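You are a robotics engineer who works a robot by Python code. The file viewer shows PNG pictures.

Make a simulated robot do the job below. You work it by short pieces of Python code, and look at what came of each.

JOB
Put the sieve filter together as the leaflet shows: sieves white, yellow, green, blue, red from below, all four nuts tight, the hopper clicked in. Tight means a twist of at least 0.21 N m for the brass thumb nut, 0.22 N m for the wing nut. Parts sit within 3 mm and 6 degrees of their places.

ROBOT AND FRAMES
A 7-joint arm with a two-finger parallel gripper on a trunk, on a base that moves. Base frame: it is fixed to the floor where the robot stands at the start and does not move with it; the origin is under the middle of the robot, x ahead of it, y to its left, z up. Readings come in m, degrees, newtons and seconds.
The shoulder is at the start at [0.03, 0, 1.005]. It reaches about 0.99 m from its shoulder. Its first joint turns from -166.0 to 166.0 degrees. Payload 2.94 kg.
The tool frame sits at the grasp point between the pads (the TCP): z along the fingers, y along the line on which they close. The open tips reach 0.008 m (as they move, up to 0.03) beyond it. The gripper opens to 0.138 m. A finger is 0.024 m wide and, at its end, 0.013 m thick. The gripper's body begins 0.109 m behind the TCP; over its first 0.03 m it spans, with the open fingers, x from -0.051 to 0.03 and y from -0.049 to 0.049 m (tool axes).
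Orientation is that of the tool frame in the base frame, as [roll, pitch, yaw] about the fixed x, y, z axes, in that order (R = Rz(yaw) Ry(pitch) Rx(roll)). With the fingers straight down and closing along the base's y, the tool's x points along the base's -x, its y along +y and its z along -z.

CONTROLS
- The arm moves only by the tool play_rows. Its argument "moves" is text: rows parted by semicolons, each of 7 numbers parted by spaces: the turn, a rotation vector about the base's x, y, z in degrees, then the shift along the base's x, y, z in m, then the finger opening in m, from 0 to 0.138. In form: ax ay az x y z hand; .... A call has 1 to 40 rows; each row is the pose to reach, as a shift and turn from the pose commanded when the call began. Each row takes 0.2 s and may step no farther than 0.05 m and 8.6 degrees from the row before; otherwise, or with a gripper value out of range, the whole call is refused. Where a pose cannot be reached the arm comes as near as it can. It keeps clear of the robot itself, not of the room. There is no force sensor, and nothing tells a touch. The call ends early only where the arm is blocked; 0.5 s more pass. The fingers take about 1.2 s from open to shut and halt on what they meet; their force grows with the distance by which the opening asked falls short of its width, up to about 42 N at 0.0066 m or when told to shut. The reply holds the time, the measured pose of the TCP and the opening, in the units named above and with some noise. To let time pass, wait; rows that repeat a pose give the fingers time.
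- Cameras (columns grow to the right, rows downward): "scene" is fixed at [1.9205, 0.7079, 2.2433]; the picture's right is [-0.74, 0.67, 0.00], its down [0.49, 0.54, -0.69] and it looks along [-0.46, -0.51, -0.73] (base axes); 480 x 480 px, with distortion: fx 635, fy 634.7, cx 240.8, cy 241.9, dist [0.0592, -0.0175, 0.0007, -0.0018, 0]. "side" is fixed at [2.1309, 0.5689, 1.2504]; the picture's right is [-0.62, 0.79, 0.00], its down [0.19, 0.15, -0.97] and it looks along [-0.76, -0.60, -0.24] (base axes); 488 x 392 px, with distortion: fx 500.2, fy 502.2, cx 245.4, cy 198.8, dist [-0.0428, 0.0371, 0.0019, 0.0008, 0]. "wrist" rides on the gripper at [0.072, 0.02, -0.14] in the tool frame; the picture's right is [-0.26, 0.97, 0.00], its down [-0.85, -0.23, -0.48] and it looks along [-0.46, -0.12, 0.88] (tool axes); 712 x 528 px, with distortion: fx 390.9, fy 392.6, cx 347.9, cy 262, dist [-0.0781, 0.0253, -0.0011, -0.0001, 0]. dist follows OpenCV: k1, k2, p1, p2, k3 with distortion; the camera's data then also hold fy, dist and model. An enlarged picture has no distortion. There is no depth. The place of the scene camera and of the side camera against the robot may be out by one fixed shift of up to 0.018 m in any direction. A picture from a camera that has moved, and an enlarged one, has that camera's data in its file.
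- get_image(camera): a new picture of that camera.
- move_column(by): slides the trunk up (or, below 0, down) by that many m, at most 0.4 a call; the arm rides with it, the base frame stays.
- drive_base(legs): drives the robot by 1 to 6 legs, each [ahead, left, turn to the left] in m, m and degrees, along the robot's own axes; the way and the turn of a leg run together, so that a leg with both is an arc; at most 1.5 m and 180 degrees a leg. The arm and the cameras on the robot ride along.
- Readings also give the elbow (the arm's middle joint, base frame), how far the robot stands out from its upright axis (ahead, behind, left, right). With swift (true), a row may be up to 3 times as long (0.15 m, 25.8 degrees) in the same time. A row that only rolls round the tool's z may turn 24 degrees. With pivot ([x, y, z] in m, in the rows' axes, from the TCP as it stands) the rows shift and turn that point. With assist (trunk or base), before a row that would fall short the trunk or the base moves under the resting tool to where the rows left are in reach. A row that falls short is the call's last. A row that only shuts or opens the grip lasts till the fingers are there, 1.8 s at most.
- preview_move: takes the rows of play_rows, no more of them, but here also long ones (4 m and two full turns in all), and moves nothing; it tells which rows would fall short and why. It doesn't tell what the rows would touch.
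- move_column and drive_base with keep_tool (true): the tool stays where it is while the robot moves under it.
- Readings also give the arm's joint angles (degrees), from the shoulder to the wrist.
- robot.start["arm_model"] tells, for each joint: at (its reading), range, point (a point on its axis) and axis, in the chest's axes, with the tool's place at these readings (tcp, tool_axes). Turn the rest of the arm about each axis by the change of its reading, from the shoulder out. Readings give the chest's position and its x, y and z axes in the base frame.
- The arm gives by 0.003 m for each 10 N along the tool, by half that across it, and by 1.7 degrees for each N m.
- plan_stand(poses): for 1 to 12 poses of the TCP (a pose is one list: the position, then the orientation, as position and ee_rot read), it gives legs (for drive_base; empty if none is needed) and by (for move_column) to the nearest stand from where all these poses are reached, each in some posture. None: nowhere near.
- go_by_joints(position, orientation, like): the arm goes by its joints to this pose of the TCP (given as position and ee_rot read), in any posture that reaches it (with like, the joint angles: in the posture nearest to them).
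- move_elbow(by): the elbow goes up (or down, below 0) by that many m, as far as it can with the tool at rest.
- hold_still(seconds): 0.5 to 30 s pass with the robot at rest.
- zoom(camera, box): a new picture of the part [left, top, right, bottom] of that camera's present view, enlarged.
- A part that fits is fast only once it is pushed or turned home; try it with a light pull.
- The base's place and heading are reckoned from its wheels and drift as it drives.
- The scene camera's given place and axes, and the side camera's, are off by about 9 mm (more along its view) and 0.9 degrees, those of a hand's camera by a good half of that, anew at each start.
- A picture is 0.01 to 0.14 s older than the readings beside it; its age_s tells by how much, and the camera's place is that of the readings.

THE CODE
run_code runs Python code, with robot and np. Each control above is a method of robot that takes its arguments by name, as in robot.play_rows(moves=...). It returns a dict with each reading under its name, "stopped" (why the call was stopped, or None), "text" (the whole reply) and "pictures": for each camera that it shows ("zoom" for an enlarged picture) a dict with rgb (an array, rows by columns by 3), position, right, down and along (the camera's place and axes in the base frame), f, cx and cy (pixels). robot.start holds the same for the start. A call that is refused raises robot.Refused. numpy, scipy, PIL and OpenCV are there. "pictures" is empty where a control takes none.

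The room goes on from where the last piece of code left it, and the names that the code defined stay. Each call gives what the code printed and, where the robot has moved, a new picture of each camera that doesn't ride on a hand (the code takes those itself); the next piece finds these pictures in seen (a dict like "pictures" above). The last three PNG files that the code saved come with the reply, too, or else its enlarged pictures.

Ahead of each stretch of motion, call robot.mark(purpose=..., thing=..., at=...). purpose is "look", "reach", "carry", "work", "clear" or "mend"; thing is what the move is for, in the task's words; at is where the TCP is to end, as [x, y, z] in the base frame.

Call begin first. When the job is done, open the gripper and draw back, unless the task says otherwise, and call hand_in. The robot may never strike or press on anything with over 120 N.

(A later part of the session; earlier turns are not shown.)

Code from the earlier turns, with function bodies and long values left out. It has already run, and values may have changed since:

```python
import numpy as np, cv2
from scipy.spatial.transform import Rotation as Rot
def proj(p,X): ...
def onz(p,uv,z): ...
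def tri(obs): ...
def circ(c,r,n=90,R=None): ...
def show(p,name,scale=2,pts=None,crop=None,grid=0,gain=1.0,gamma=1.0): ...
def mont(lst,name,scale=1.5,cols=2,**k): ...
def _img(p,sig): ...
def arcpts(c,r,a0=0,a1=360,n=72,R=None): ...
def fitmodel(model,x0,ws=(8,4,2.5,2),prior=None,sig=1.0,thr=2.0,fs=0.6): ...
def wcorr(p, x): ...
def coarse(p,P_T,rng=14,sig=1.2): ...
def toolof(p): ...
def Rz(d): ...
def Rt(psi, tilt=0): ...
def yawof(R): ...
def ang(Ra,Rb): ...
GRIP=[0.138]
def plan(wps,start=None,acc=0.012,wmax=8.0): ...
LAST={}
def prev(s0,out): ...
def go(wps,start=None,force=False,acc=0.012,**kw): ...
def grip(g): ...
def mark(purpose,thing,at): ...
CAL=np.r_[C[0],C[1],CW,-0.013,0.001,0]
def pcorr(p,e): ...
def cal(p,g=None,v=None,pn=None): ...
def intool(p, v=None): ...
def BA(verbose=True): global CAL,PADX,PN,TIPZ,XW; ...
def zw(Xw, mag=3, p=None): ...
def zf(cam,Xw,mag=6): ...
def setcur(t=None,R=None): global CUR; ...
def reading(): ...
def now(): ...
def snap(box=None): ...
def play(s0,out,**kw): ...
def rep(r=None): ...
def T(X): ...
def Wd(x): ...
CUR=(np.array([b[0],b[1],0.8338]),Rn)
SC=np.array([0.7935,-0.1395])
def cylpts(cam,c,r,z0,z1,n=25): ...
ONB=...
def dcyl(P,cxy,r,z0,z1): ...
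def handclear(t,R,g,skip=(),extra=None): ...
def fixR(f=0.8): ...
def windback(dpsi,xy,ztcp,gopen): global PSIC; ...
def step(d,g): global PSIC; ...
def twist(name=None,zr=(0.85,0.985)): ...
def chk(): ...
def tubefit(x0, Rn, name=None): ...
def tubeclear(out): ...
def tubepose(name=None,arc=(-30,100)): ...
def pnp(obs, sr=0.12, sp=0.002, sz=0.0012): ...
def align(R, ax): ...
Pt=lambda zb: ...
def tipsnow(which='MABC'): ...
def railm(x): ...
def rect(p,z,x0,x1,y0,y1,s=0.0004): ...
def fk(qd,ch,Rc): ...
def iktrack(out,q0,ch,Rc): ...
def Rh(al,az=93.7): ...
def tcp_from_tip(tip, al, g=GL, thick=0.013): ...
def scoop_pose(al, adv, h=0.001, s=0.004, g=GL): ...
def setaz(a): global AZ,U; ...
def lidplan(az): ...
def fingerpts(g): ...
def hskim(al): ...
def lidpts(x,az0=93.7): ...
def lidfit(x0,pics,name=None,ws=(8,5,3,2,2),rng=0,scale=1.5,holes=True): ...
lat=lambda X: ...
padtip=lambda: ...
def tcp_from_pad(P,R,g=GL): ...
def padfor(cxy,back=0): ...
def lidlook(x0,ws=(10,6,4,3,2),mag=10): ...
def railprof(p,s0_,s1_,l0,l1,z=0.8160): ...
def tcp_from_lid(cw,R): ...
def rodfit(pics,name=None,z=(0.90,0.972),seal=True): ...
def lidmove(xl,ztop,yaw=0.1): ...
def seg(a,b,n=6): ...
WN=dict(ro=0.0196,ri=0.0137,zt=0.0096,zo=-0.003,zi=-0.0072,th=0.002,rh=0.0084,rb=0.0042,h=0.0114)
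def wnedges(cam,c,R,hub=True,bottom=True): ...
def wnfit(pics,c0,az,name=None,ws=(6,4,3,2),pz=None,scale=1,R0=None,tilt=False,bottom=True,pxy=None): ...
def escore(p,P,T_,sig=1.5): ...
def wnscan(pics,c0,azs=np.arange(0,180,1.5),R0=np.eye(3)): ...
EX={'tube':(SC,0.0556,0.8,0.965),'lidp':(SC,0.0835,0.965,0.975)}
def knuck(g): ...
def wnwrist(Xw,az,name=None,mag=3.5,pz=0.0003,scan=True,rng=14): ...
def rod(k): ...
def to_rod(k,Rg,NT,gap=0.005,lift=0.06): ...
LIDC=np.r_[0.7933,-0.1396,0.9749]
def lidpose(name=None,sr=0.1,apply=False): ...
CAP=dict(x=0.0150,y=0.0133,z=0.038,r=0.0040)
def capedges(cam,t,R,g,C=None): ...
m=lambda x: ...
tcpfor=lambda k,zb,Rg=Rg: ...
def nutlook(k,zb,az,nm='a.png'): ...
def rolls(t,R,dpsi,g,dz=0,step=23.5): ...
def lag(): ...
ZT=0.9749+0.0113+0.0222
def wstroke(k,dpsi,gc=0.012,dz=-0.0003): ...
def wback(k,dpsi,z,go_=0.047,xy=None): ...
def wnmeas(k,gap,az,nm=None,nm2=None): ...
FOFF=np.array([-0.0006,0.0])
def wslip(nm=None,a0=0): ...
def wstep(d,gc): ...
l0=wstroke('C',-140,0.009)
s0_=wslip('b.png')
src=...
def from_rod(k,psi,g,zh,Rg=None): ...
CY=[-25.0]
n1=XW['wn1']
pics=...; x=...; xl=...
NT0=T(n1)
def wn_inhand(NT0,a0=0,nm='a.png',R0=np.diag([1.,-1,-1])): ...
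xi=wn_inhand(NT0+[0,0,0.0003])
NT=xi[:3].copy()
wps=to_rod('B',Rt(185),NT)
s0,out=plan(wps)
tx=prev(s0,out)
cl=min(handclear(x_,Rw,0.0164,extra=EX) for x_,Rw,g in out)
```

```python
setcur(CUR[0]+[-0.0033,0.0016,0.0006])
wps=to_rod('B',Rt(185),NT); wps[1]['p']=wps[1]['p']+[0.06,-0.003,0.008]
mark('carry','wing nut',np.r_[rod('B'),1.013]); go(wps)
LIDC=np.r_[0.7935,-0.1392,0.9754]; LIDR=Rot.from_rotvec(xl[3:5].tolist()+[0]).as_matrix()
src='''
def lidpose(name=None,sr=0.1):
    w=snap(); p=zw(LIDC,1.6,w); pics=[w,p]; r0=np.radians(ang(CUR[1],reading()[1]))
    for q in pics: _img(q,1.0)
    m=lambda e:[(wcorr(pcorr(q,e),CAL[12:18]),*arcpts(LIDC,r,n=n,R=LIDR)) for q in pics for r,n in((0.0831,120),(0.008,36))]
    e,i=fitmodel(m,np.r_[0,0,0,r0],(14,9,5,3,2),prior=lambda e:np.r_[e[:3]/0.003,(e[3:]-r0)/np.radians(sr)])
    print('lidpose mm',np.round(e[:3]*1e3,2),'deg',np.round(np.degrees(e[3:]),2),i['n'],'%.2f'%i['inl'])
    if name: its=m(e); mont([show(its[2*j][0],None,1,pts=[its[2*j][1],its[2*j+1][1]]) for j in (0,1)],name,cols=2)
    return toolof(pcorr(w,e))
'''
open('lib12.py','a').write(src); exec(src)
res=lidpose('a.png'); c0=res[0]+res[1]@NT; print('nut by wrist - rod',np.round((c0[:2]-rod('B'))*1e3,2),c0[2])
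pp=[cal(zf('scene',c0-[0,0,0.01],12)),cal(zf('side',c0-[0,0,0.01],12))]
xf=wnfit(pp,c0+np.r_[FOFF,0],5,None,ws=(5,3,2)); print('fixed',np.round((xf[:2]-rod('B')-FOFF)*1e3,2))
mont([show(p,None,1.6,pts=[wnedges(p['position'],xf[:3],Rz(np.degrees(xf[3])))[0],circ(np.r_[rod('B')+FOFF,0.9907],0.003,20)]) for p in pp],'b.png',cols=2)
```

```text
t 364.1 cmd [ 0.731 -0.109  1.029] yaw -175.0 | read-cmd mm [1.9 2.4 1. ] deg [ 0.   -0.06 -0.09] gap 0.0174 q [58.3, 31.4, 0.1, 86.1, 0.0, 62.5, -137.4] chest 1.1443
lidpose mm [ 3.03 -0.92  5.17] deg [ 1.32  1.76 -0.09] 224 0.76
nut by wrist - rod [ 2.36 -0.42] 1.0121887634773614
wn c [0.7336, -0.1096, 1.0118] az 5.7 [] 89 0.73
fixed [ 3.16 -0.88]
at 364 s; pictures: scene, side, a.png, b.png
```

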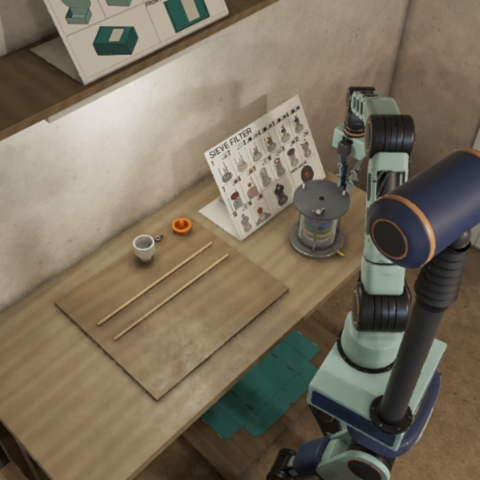

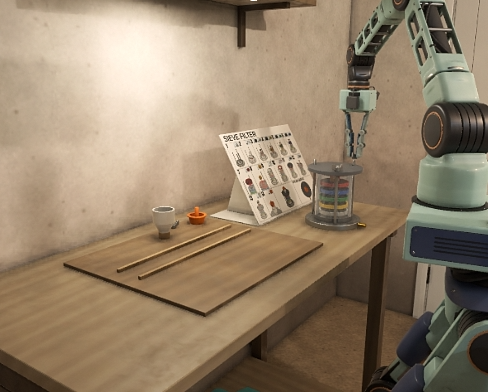

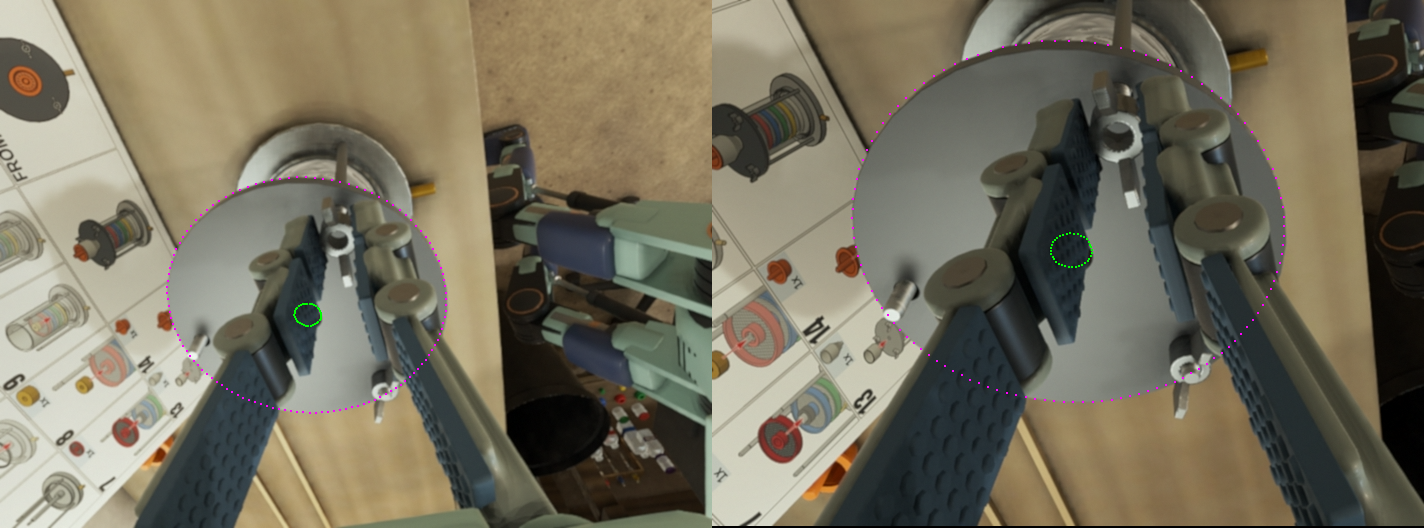

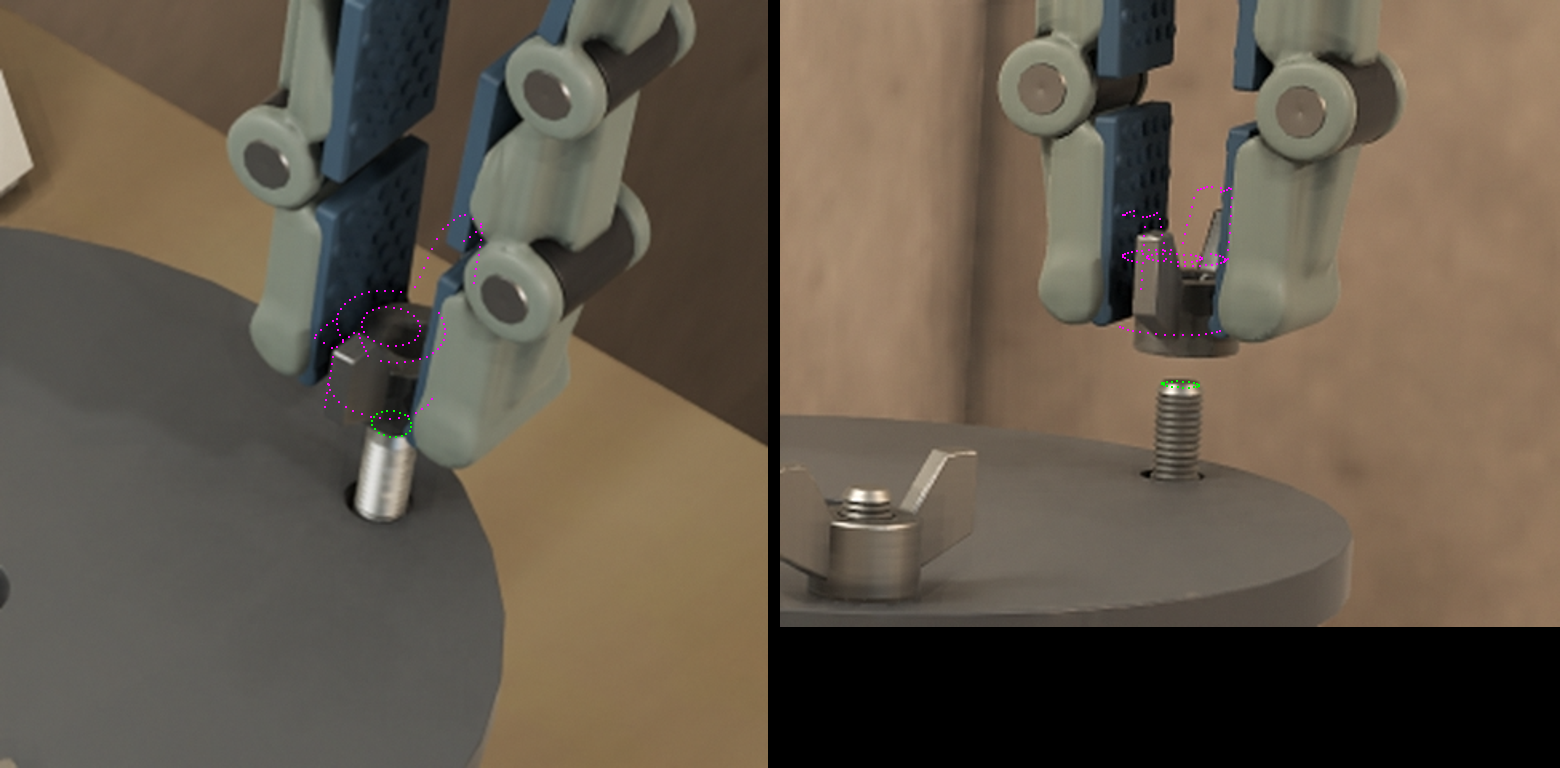

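```python
src='''
CAP.update(x=0.0140,y=0.01328,z=0.03815,r=0.0042)
def handfix(name=None,rng=40):
    g=LAST['r']['finger_gap']; R=reading()[1]; t=CUR[0].copy()
    pq=[cal(zf(cm,Wd([0,0,-0.003]),12)) for cm in('scene','side')]
    obs=[]
    for p in pq:
        off=coarse(p,[capedges(p['position'],t,R,g)],rng); obs.append((p,proj(p,t)[0]+off))
    t0=tri(obs)[0]
    m=lambda x:[(p,*capedges(p['position'],x,R,g)) for p in pq]
    x,i=fitmodel(m,t0,(5,3,2)); print('hand by caps - CUR',np.round((x-t)*1e3,2),i['n'],'%.2f'%i['inl'])
    if name: mont([show(it[0],None,1.2,pts=[it[1]]) for it in m(x)],name,cols=2)
    return x,R
def studfit(k,name=None,z=(0.978,0.987)):
    pq=[cal(zf(cm,np.r_[rod(k),0.984],14)) for cm in('scene','side')]
    m=lambda x:[(p,*cylpts(p['position'],x[:2],x[2],*z,n=20)) for p in pq]
    x,i=fitmodel(m,np.r_[rod(k)+FOFF,0.0038],(7,4,3),sig=1.5,prior=lambda x:[(x[2]-0.0038)/0.0001]); print('stud - rod()',np.round((x[:2]-rod(k))*1e3,2),'r',round(x[2]*1e3,2),i['n'],'%.2f'%i['inl'])
    if name: mont([show(it[0],None,1.2,pts=[it[1]]) for it in m(x)],name,cols=2)
    return x[:2]
'''
open('lib12.py','a').write(src); exec(src)
th,Rr=handfix('a.png'); sB=studfit('B','b.png'); sA=studfit('A')
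c0=th+Rr@NT; print('nut by caps - stud',np.round((c0[:2]-sB)*1e3,2),c0[2])
xf=wnfit(pp,c0,5,'c.png',ws=(4,3,2),scale=1.4); print('nut fit - stud',np.round((xf[:2]-sB)*1e3,2))
```

```text
hand by caps - CUR [-1.17  0.91  0.53] 74 0.99
stud - rod() [-0.57  0.05] r 3.52 65 0.82
stud - rod() [0.07 0.6 ] r 3.58 61 0.98
nut by caps - stud [-0.58  0.86] 1.0075311040218469
wn c [0.7305, -0.1079, 1.0079] az 4.3 [] 99 0.74
nut fit - stud [0.06 0.79]
at 364 s; pictures: a.png, b.png, c.png
```

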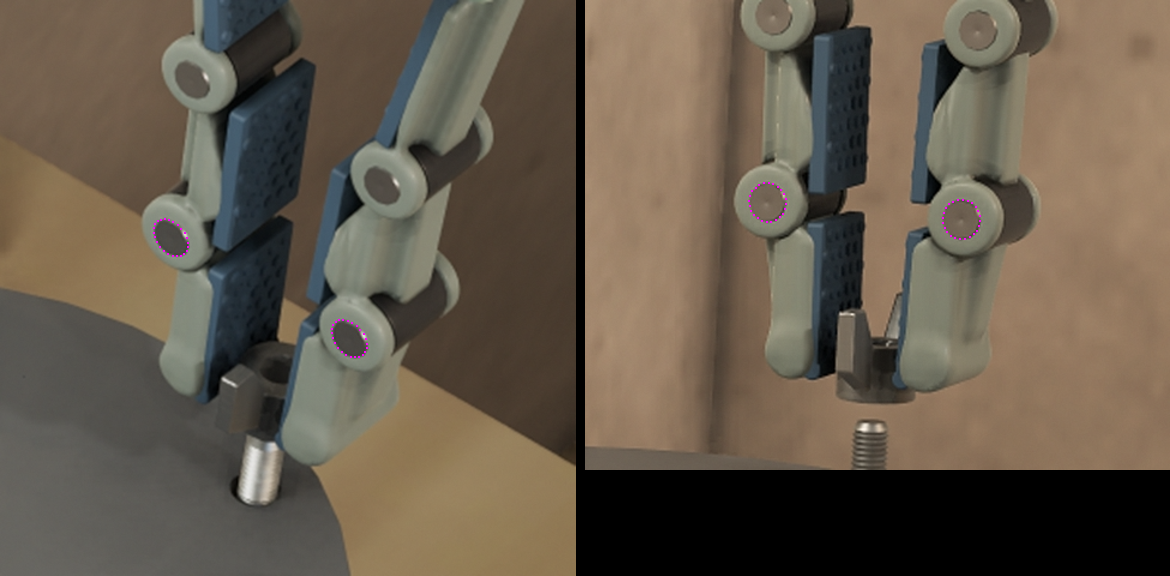

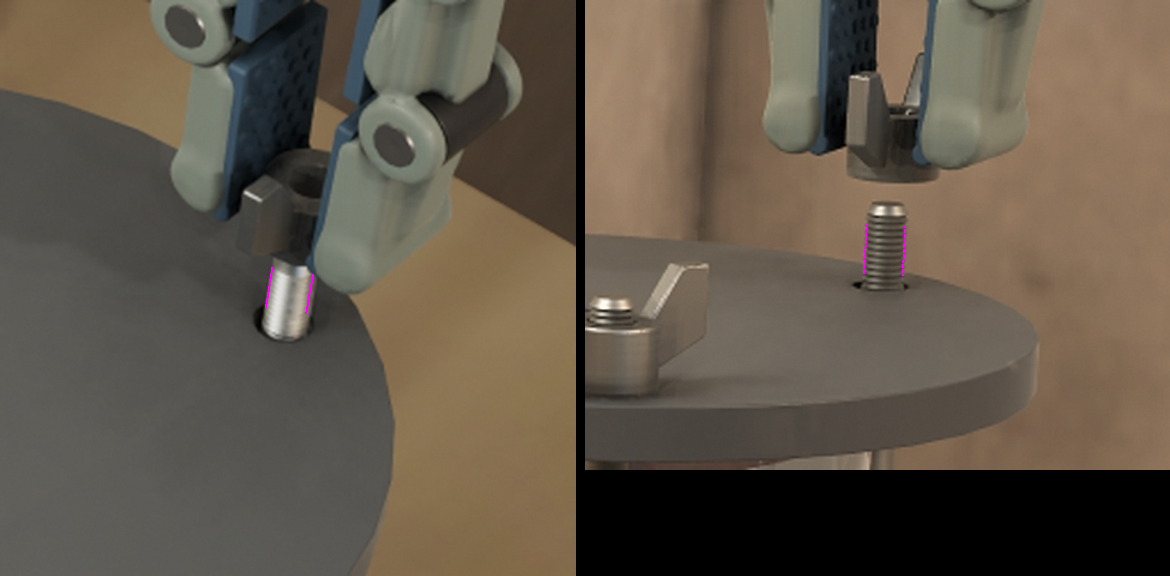

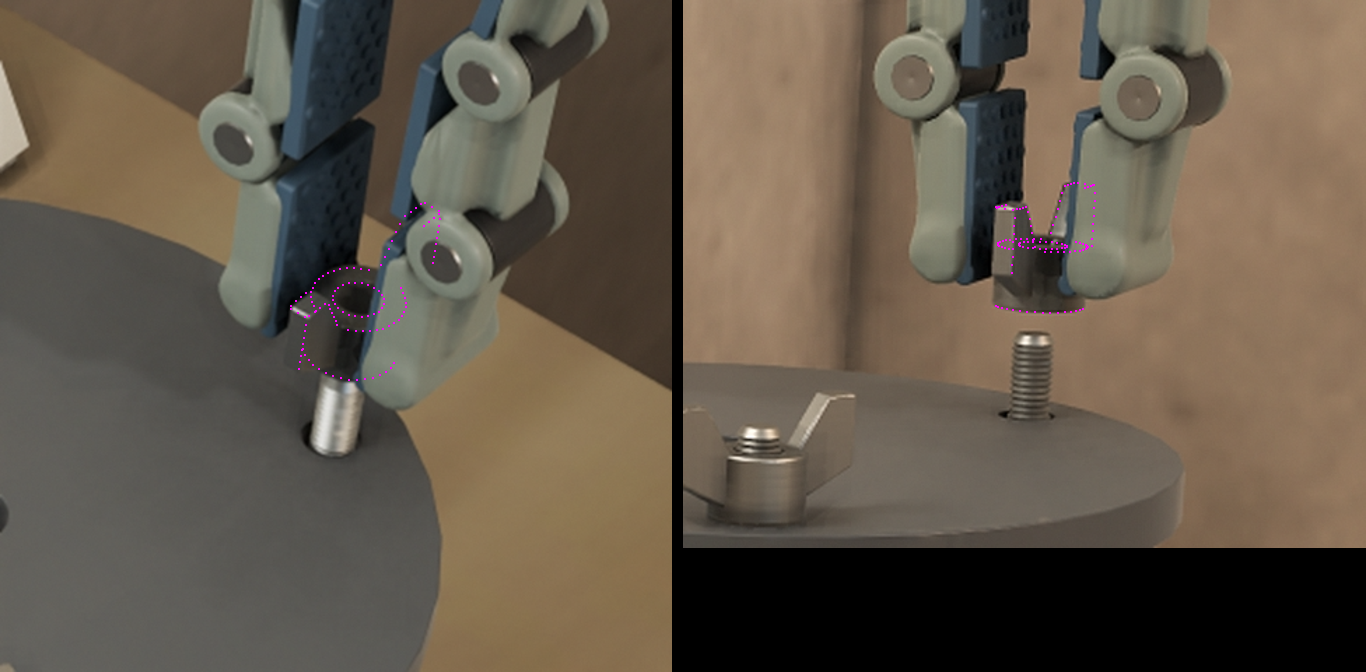

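```python
nc=Wd(NT); setcur(CUR[0]+np.r_[rod('B')+[-0.0003,0.0008],1.0077]-nc); fixR(0.7)
Rg=Rt(185)
go([dict(p=tcpfor('B',0.9935),R=Rg,v=0.003,b=0.001),dict(p=tcpfor('B',0.9749+0.0036),v=0.004)],acc=0.006)
xf=nutlook('B',0.9749+0.005,5)
p=zw(Wd(NT),4); show(p,'b.png',1.2)
```

```text
t 365.3 cmd [ 0.731 -0.109  1.012] yaw -175.0 | read-cmd mm [1.6 0.9 1.8] deg [ 0.11 -0.1  -0.11] gap 0.0174 q [58.3, 32.7, 0.2, 86.9, -0.1, 60.4, -137.3] chest 1.1444
wn c [0.7299, -0.1088, 0.9913] az 4.7 [] 99 0.78
gap under nut mm 5.10
at 365 s; pictures: scene, side, a.png, b.png
```

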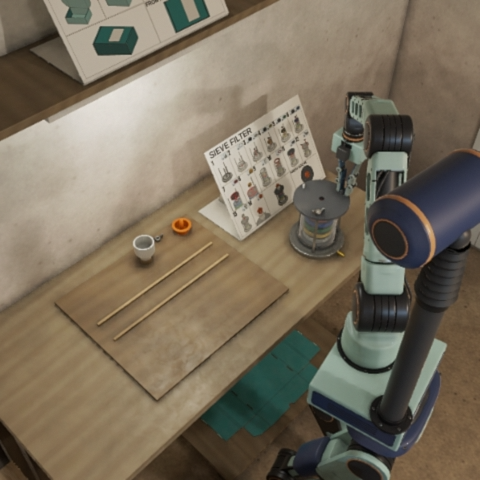

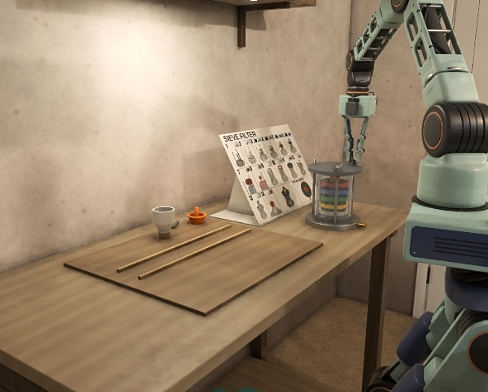

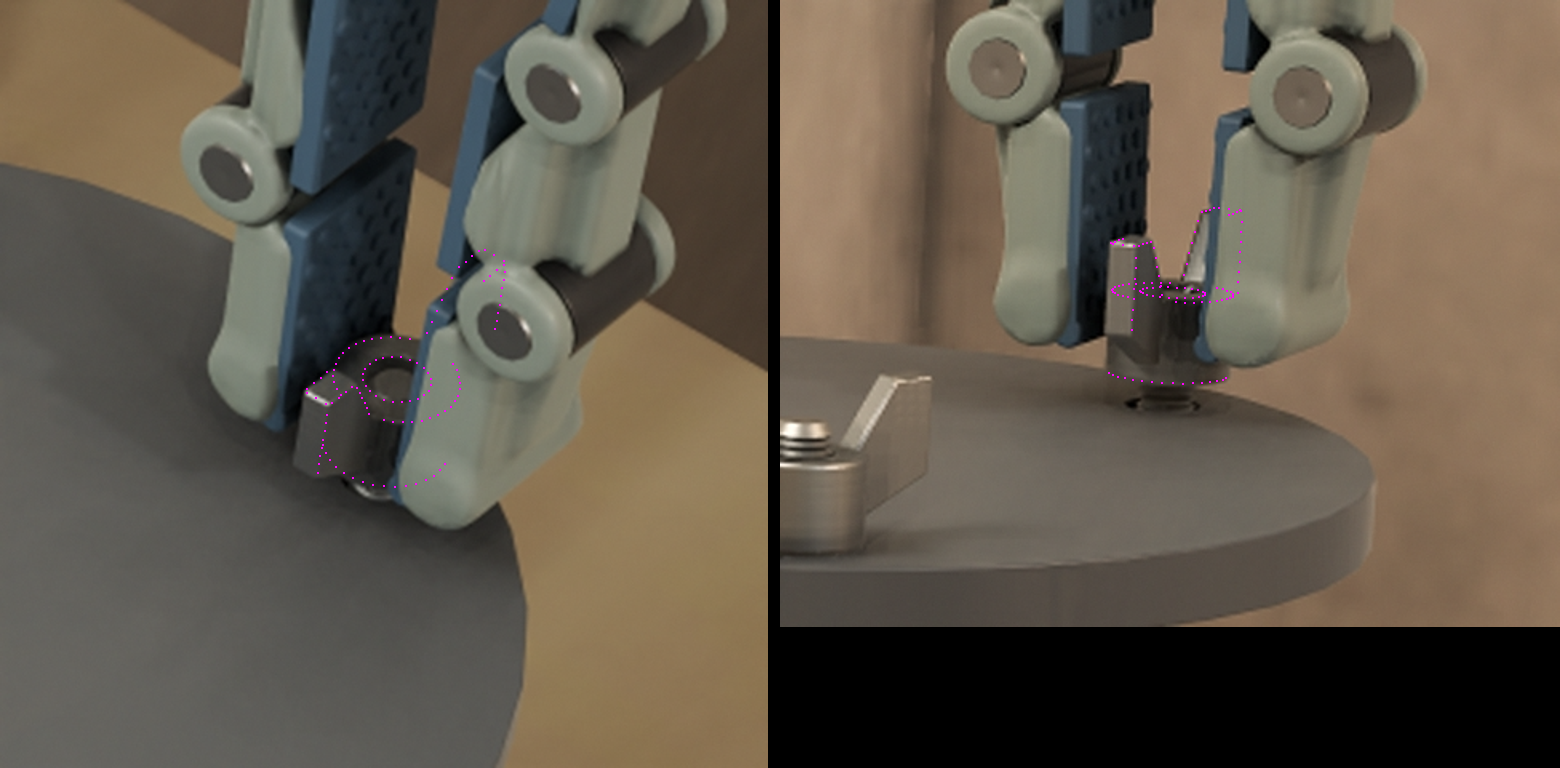

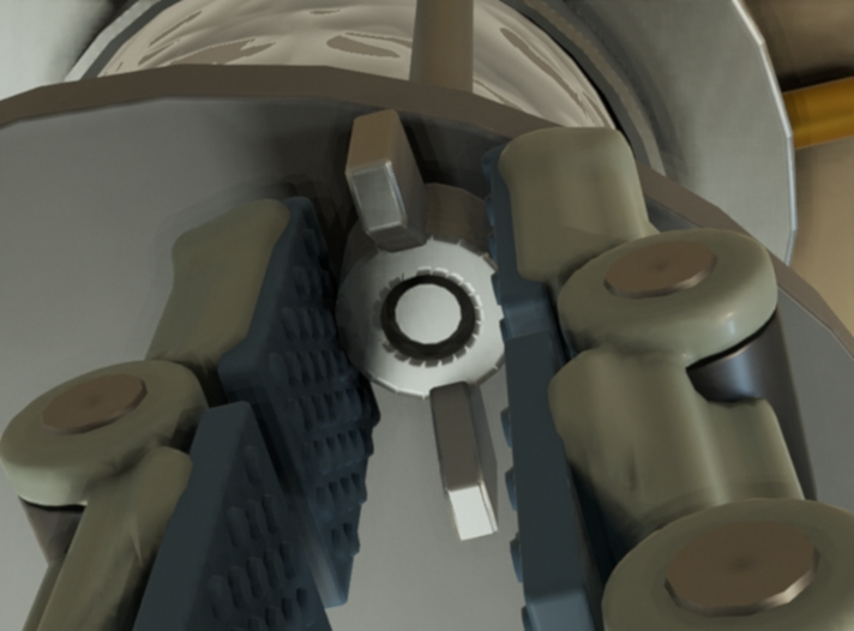

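```python
mark('work','wing nut',np.r_[rod('B'),1.008])
t,R=now(); r=play((t,R),rolls(t,R,-190,0.012,0.0003)); rep(r)
wback('B',180,ZT+0.0015,xy=rod('B')); gp,az,off=wnmeas('B',0.0044,-5,'a.png','b.png')
TOT={'C':1470,'B':190}
if abs(gp-0.0044)<0.0004:
  for i in range(6):
    l=wstroke('B',-180); TOT['B']+=180
    if l>0.45: print('lag high'); break
    wback('B',180,ZT+0.0012,xy=rod('B')+np.clip(0.5*off,-0.0005,0.0005))
    gp,az,off=wnmeas('B',gp-0.000625,-5,'a.png','b.png')
    if abs(az+5)>8: break
print(TOT)
```

```text
t 367.6 cmd [ 0.731 -0.109  1.012] yaw -5.0 | read-cmd mm [1.8 0.5 1.8] deg [ 0.06  0.2  -0.01] gap 0.0174 q [30.3, 38.9, -41.5, 87.2, 27.3, 64.2, 33.3] chest 1.1446
wn c [0.7304, -0.1087, 0.9906] az -5.1 [] 91 0.74
wn c [0.731, -0.1081, 0.9906] az -6.2 [] 61 0.98
  gap under nut mm 4.37 wings -6.2 wrist sees it off by [-0.05  0.7 ]
  stroke to -5 lag [ 0.01  0.17 -0.31] gap 0.0169 t 373.0 q3,q7 -42.5 32.6
wn c [0.7304, -0.1087, 0.9898] az -4.9 [] 79 0.86
wn c [0.7323, -0.1081, 0.9898] az -6.1 [] 69 0.91
  gap under nut mm 3.64 wings -6.1 wrist sees it off by [1.28 0.61]
  stroke to -5 lag [-0.09 -0.05 -0.13] gap 0.0172 t 378.3 q3,q7 -42.2 32.5
wn c [0.7304, -0.1087, 0.9892] az -5.0 [] 76 0.79
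wn c [0.731, -0.1078, 0.9892] az -5.9 [] 64 0.91
  gap under nut mm 3.01 wings -5.9 wrist sees it off by [-0.03  0.96]
  stroke to -5 lag [-0.15  0.21 -0.4 ] gap 0.0172 t 383.7 q3,q7 -42.2 32.8
wn c [0.7304, -0.1087, 0.9886] az -5.2 [] 83 0.75
wn c [0.7316, -0.1083, 0.9886] az -6.0 [] 68 0.90
  gap under nut mm 2.45 wings -6.0 wrist sees it off by [0.57 0.48]
  stroke to -5 lag [-0.22  0.24 -0.02] gap 0.0174 t 389.4 q3,q7 -41.9 32.7
wn c [0.7304, -0.1087, 0.9884] az -5.4 [] 74 0.70
wn c [0.7308, -0.108, 0.9884] az -6.6 [] 71 0.80
  gap under nut mm 2.24 wings -6.6 wrist sees it off by [-0.21  0.72]
  stroke to -5 lag [-0.06  0.48 -0.26] gap 0.0172 t 395.0 q3,q7 -41.7 33.3
wn c [0.7304, -0.1087, 0.988] az -5.7 [] 74 0.76
wn c [0.7306, -0.1082, 0.988] az -6.8 [] 54 0.87
  gap under nut mm 1.79 wings -6.8 wrist sees it off by [-0.44  0.58]
  stroke to -5 lag [-0.24  0.27 -0.26] gap 0.0173 t 400.3 q3,q7 -41.5 33.1
wn c [0.7304, -0.1087, 0.9874] az -6.0 [] 76 0.78
wn c [0.7309, -0.1075, 0.9874] az -7.1 [] 58 0.81
  gap under nut mm 1.17 wings -7.1 wrist sees it off by [-0.13  1.3 ]
{'C': 1470, 'B': 1270}
at 403 s; pictures: scene, side, a.png, b.png
```

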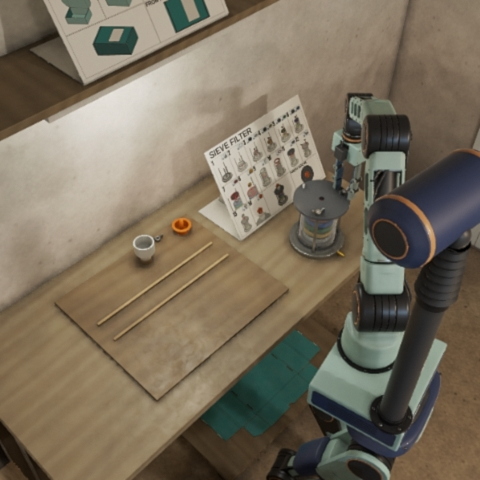

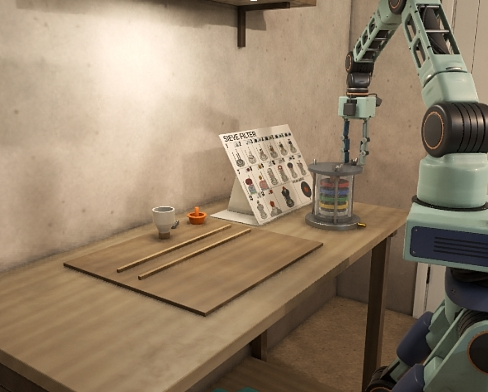

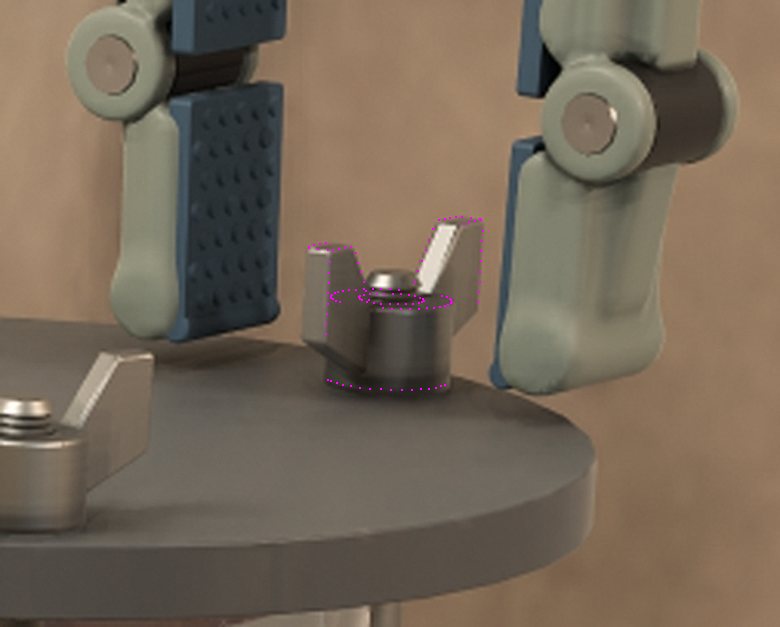

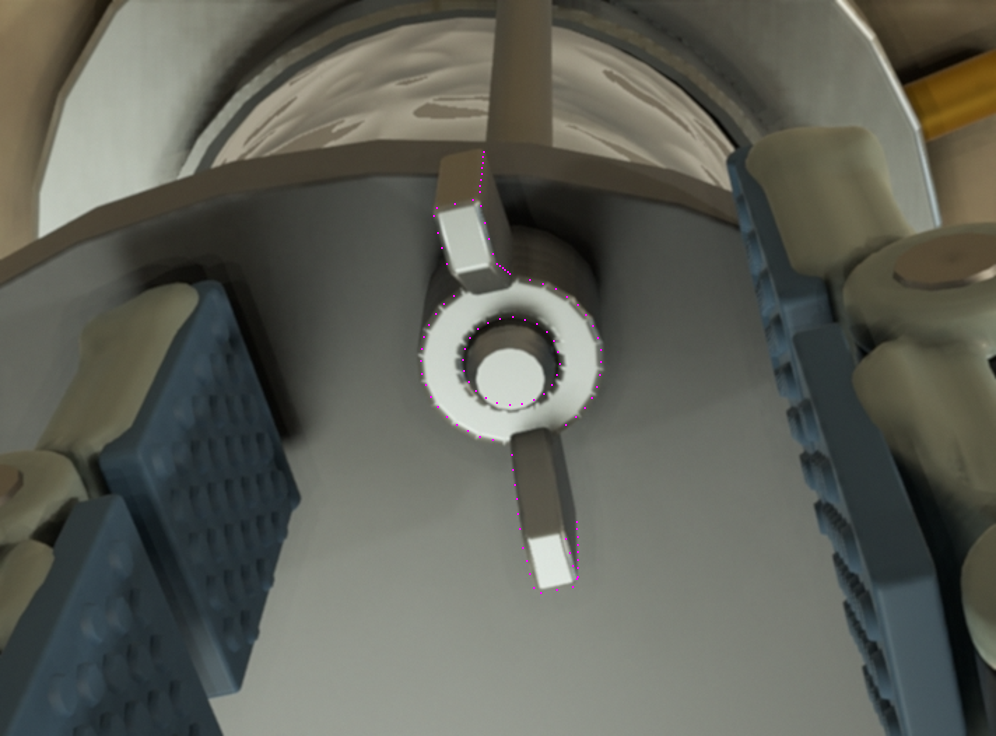

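```python
pics=[cal(zf('scene',np.r_[SC,0.97],6)),cal(zf('side',np.r_[SC,0.965],6))]
xl=lidfit(np.r_[LIDC,0,0,-0.01],pics,'a.png',ws=(8,5,3,2,2))
ci,Ri,Hi=lidpts(xl); print('lid top at A,B,C mm',[round((h[2]-0.9749)*1e3,2) for h in Hi])
ims=[]
for k,az in (('B',-6),('C',-25)):
    c0=np.r_[rod(k)+FOFF,0.9749+0.0005+0.0113]; p=cal(zf('side',c0,16)); x=wnfit([p],c0,az,None,ws=(8,5,3,2),pxy=0.00003,bottom=False); print(k,'gap',(x[2]-0.9749-0.0113)*1e3)
    ims.append(show(p,None,1.6,pts=[wnedges(p['position'],x[:3],Rz(np.degrees(x[3])))[0]]))
mont(ims,'b.png',cols=2)
show(zf('side',np.r_[SC,0.90],4.5),'c.png',2.4)
```

```text
lid c [0.7936, -0.1391, 0.9752] tilt deg [-0.28  0.45] yaw -0.9 n 419 inl 0.89
lid top at A,B,C mm [np.float64(0.6), np.float64(0.61), np.float64(-0.36)]
wn c [0.7304, -0.1088, 0.9876] az -6.0 [] 66 0.85
B gap 1.357536822768712
wn c [0.8504, -0.1008, 0.9862] az -24.3 [] 67 0.76
C gap -0.048739346645754536
at 403 s; pictures: a.png, b.png, c.png
```

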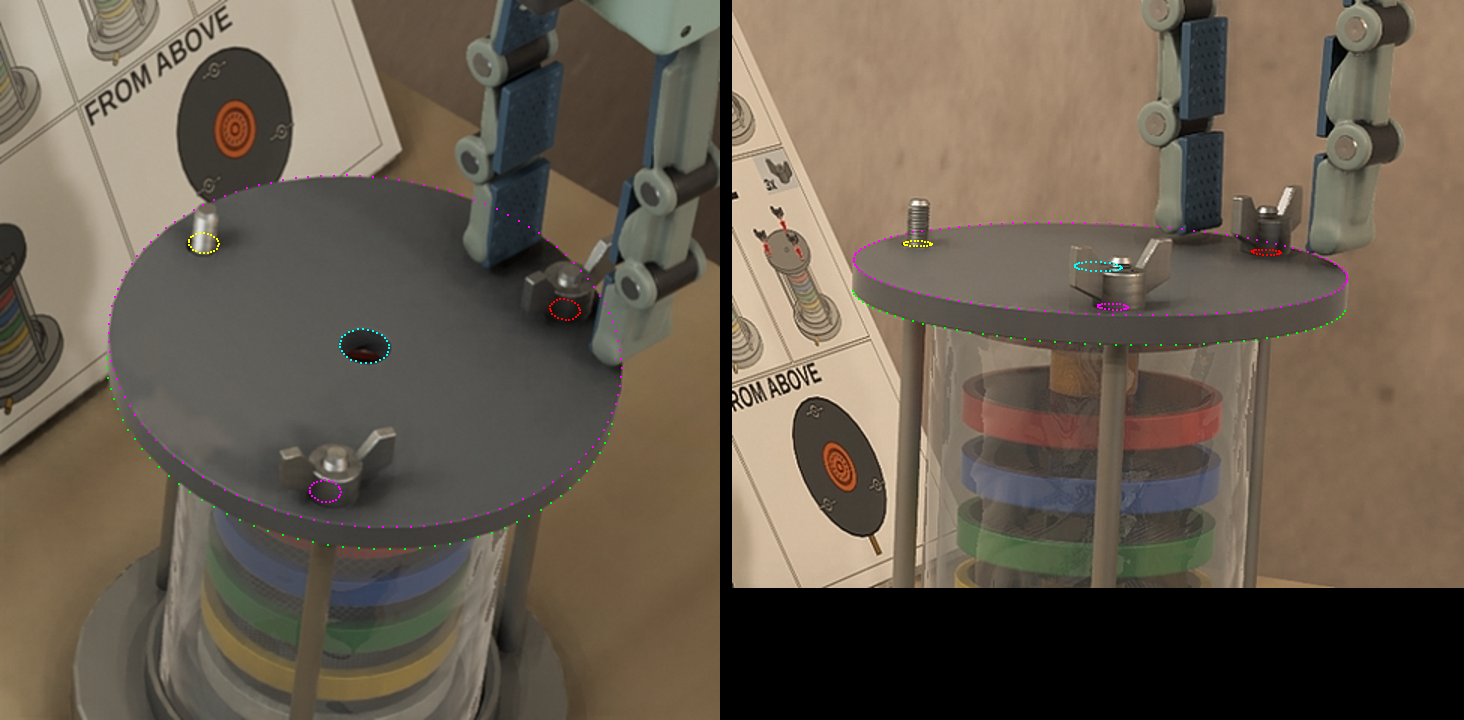

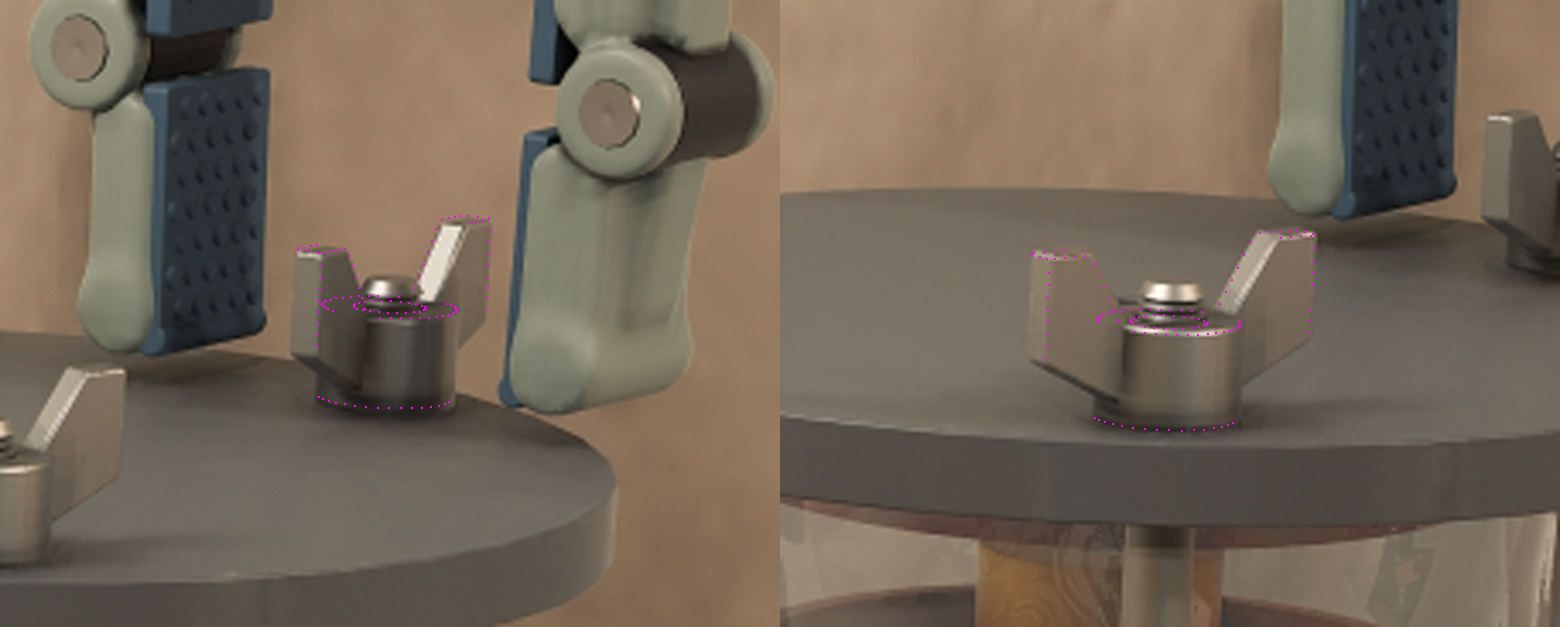

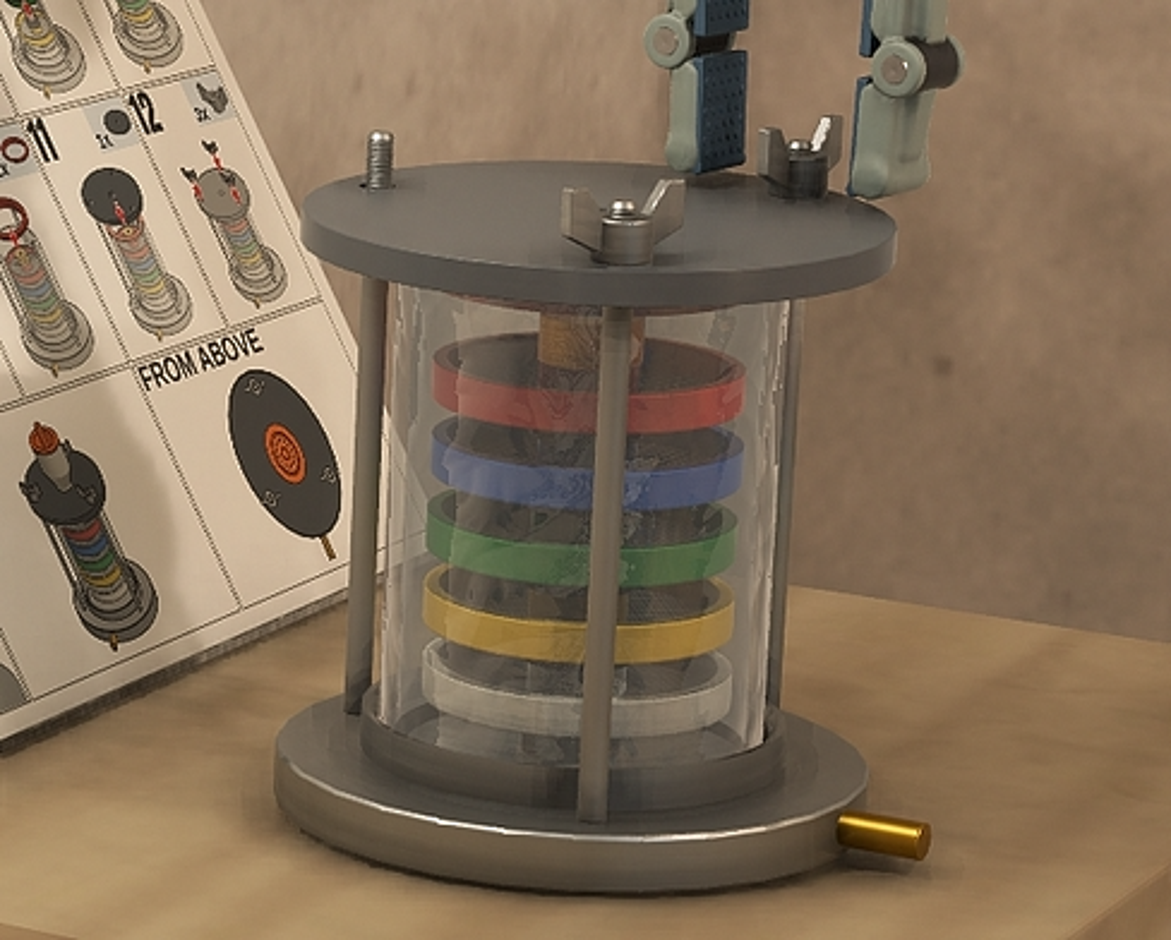

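```python
setcur(CUR[0]+[0,-0.0003,0])
l=wstroke('B',-180,dz=-0.0008); TOT['B']+=180
if l<0.45:
    wback('B',180,ZT+0.0008,xy=rod('B')+[0,0.0003]); gp,az,off=wnmeas('B',gp-0.000625,-5,'a.png','b.png')
pics=[cal(zf('scene',np.r_[SC,0.97],6)),cal(zf('side',np.r_[SC,0.965],6))]
xl=lidfit(xl,pics,None,ws=(5,3,2,2)); ci,Ri,Hi=lidpts(xl); print('lid top at A,B,C mm',[round((h[2]-0.9749)*1e3,2) for h in Hi])
```

```text
stroke to -5 lag [-0.2   0.1   0.11] gap 0.016 t 405.7 q3,q7 -41.5 32.8
wn c [0.7304, -0.1088, 0.9869] az -5.0 [] 49 0.90
wn c [0.7311, -0.108, 0.9869] az 17.7 [] 48 0.83
  gap under nut mm 0.67 wings 17.7 wrist sees it off by [0.08 0.79]
lid c [0.7935, -0.1391, 0.975] tilt deg [-0.14  0.18] yaw -1.37 n 407 inl 0.89
lid top at A,B,C mm [np.float64(0.22), np.float64(0.17), np.float64(-0.22)]
at 408 s; pictures: scene, side, a.png, b.png
```

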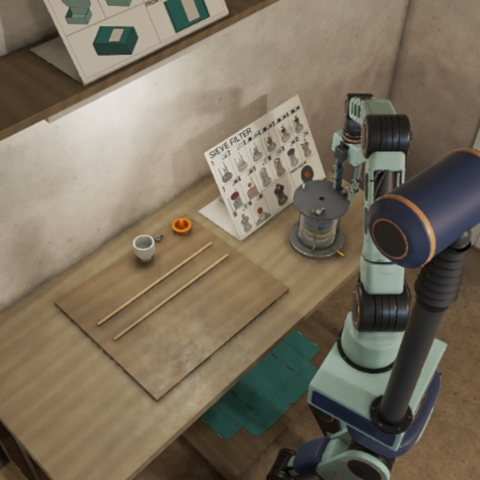

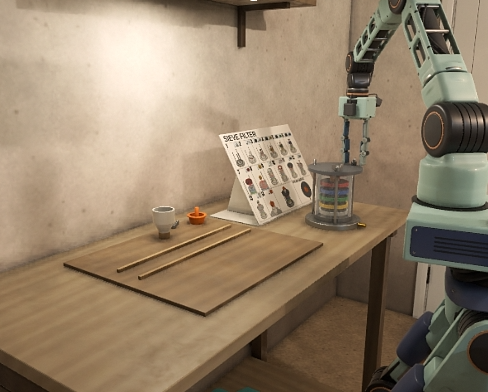

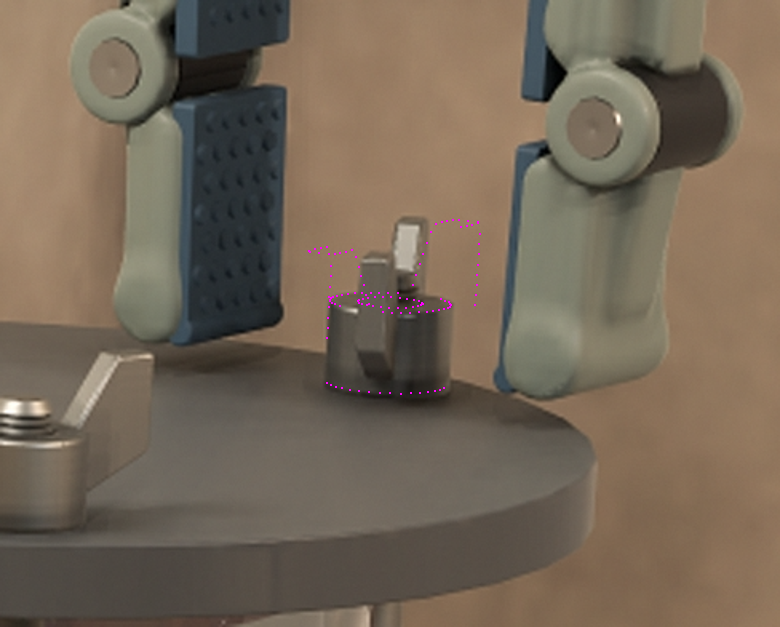

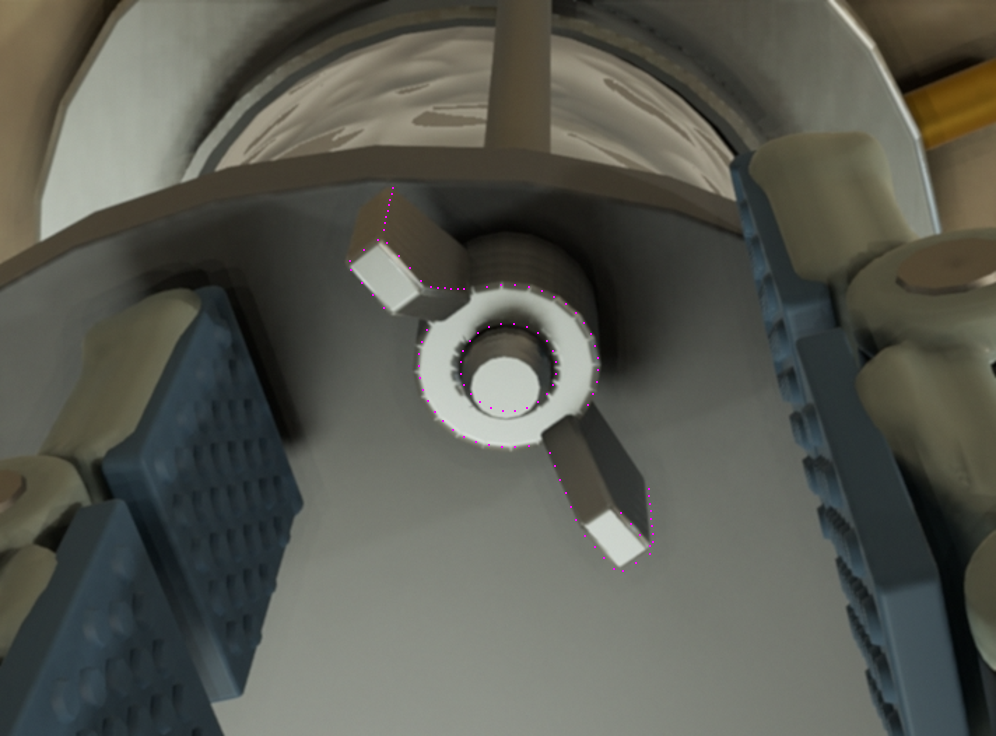

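```python
ims=[]
for k,az in (('B',17.7),('C',-25)):
    c0=np.r_[rod(k)+FOFF,0.9749+0.0003+0.0113]; pp=[cal(zf('side',c0,20)),cal(zf('scene',c0,20))]
    x=wnfit(pp,c0,az,None,ws=(8,5,3,2),tilt=True); print(k,'gap',(x[2]-0.9749-0.0113)*1e3)
    x=wnfit(pp[:1],c0,az,None,ws=(8,5,3,2),pxy=0.00003); print(k,'gap',(x[2]-0.9749-0.0113)*1e3)
    ims+=[show(p,None,1.5,pts=[wnedges(p['position'],x[:3],Rz(np.degrees(x[3])))[0],circ(np.r_[rod(k)+FOFF,0.9907],0.003,20)]) for p in pp]
mont([ims[0],ims[2]],'a.png',cols=2); mont([ims[1],ims[3]],'b.png',cols=2)
```

```text
wn c [0.7304, -0.1088, 0.9864] az 18.7 [-1.8 -0.1] 138 0.75
B gap 0.15150675284945037
wn c [0.7304, -0.1087, 0.9862] az 18.7 [] 74 0.77
B gap -0.006851944081254571
wn c [0.85, -0.1009, 0.9861] az -24.7 [-1.8  0.7] 156 0.78
C gap -0.1343802531280861
wn c [0.8504, -0.1008, 0.986] az -24.3 [] 82 0.80
C gap -0.16527329338003083
at 408 s; pictures: a.png, b.png
```

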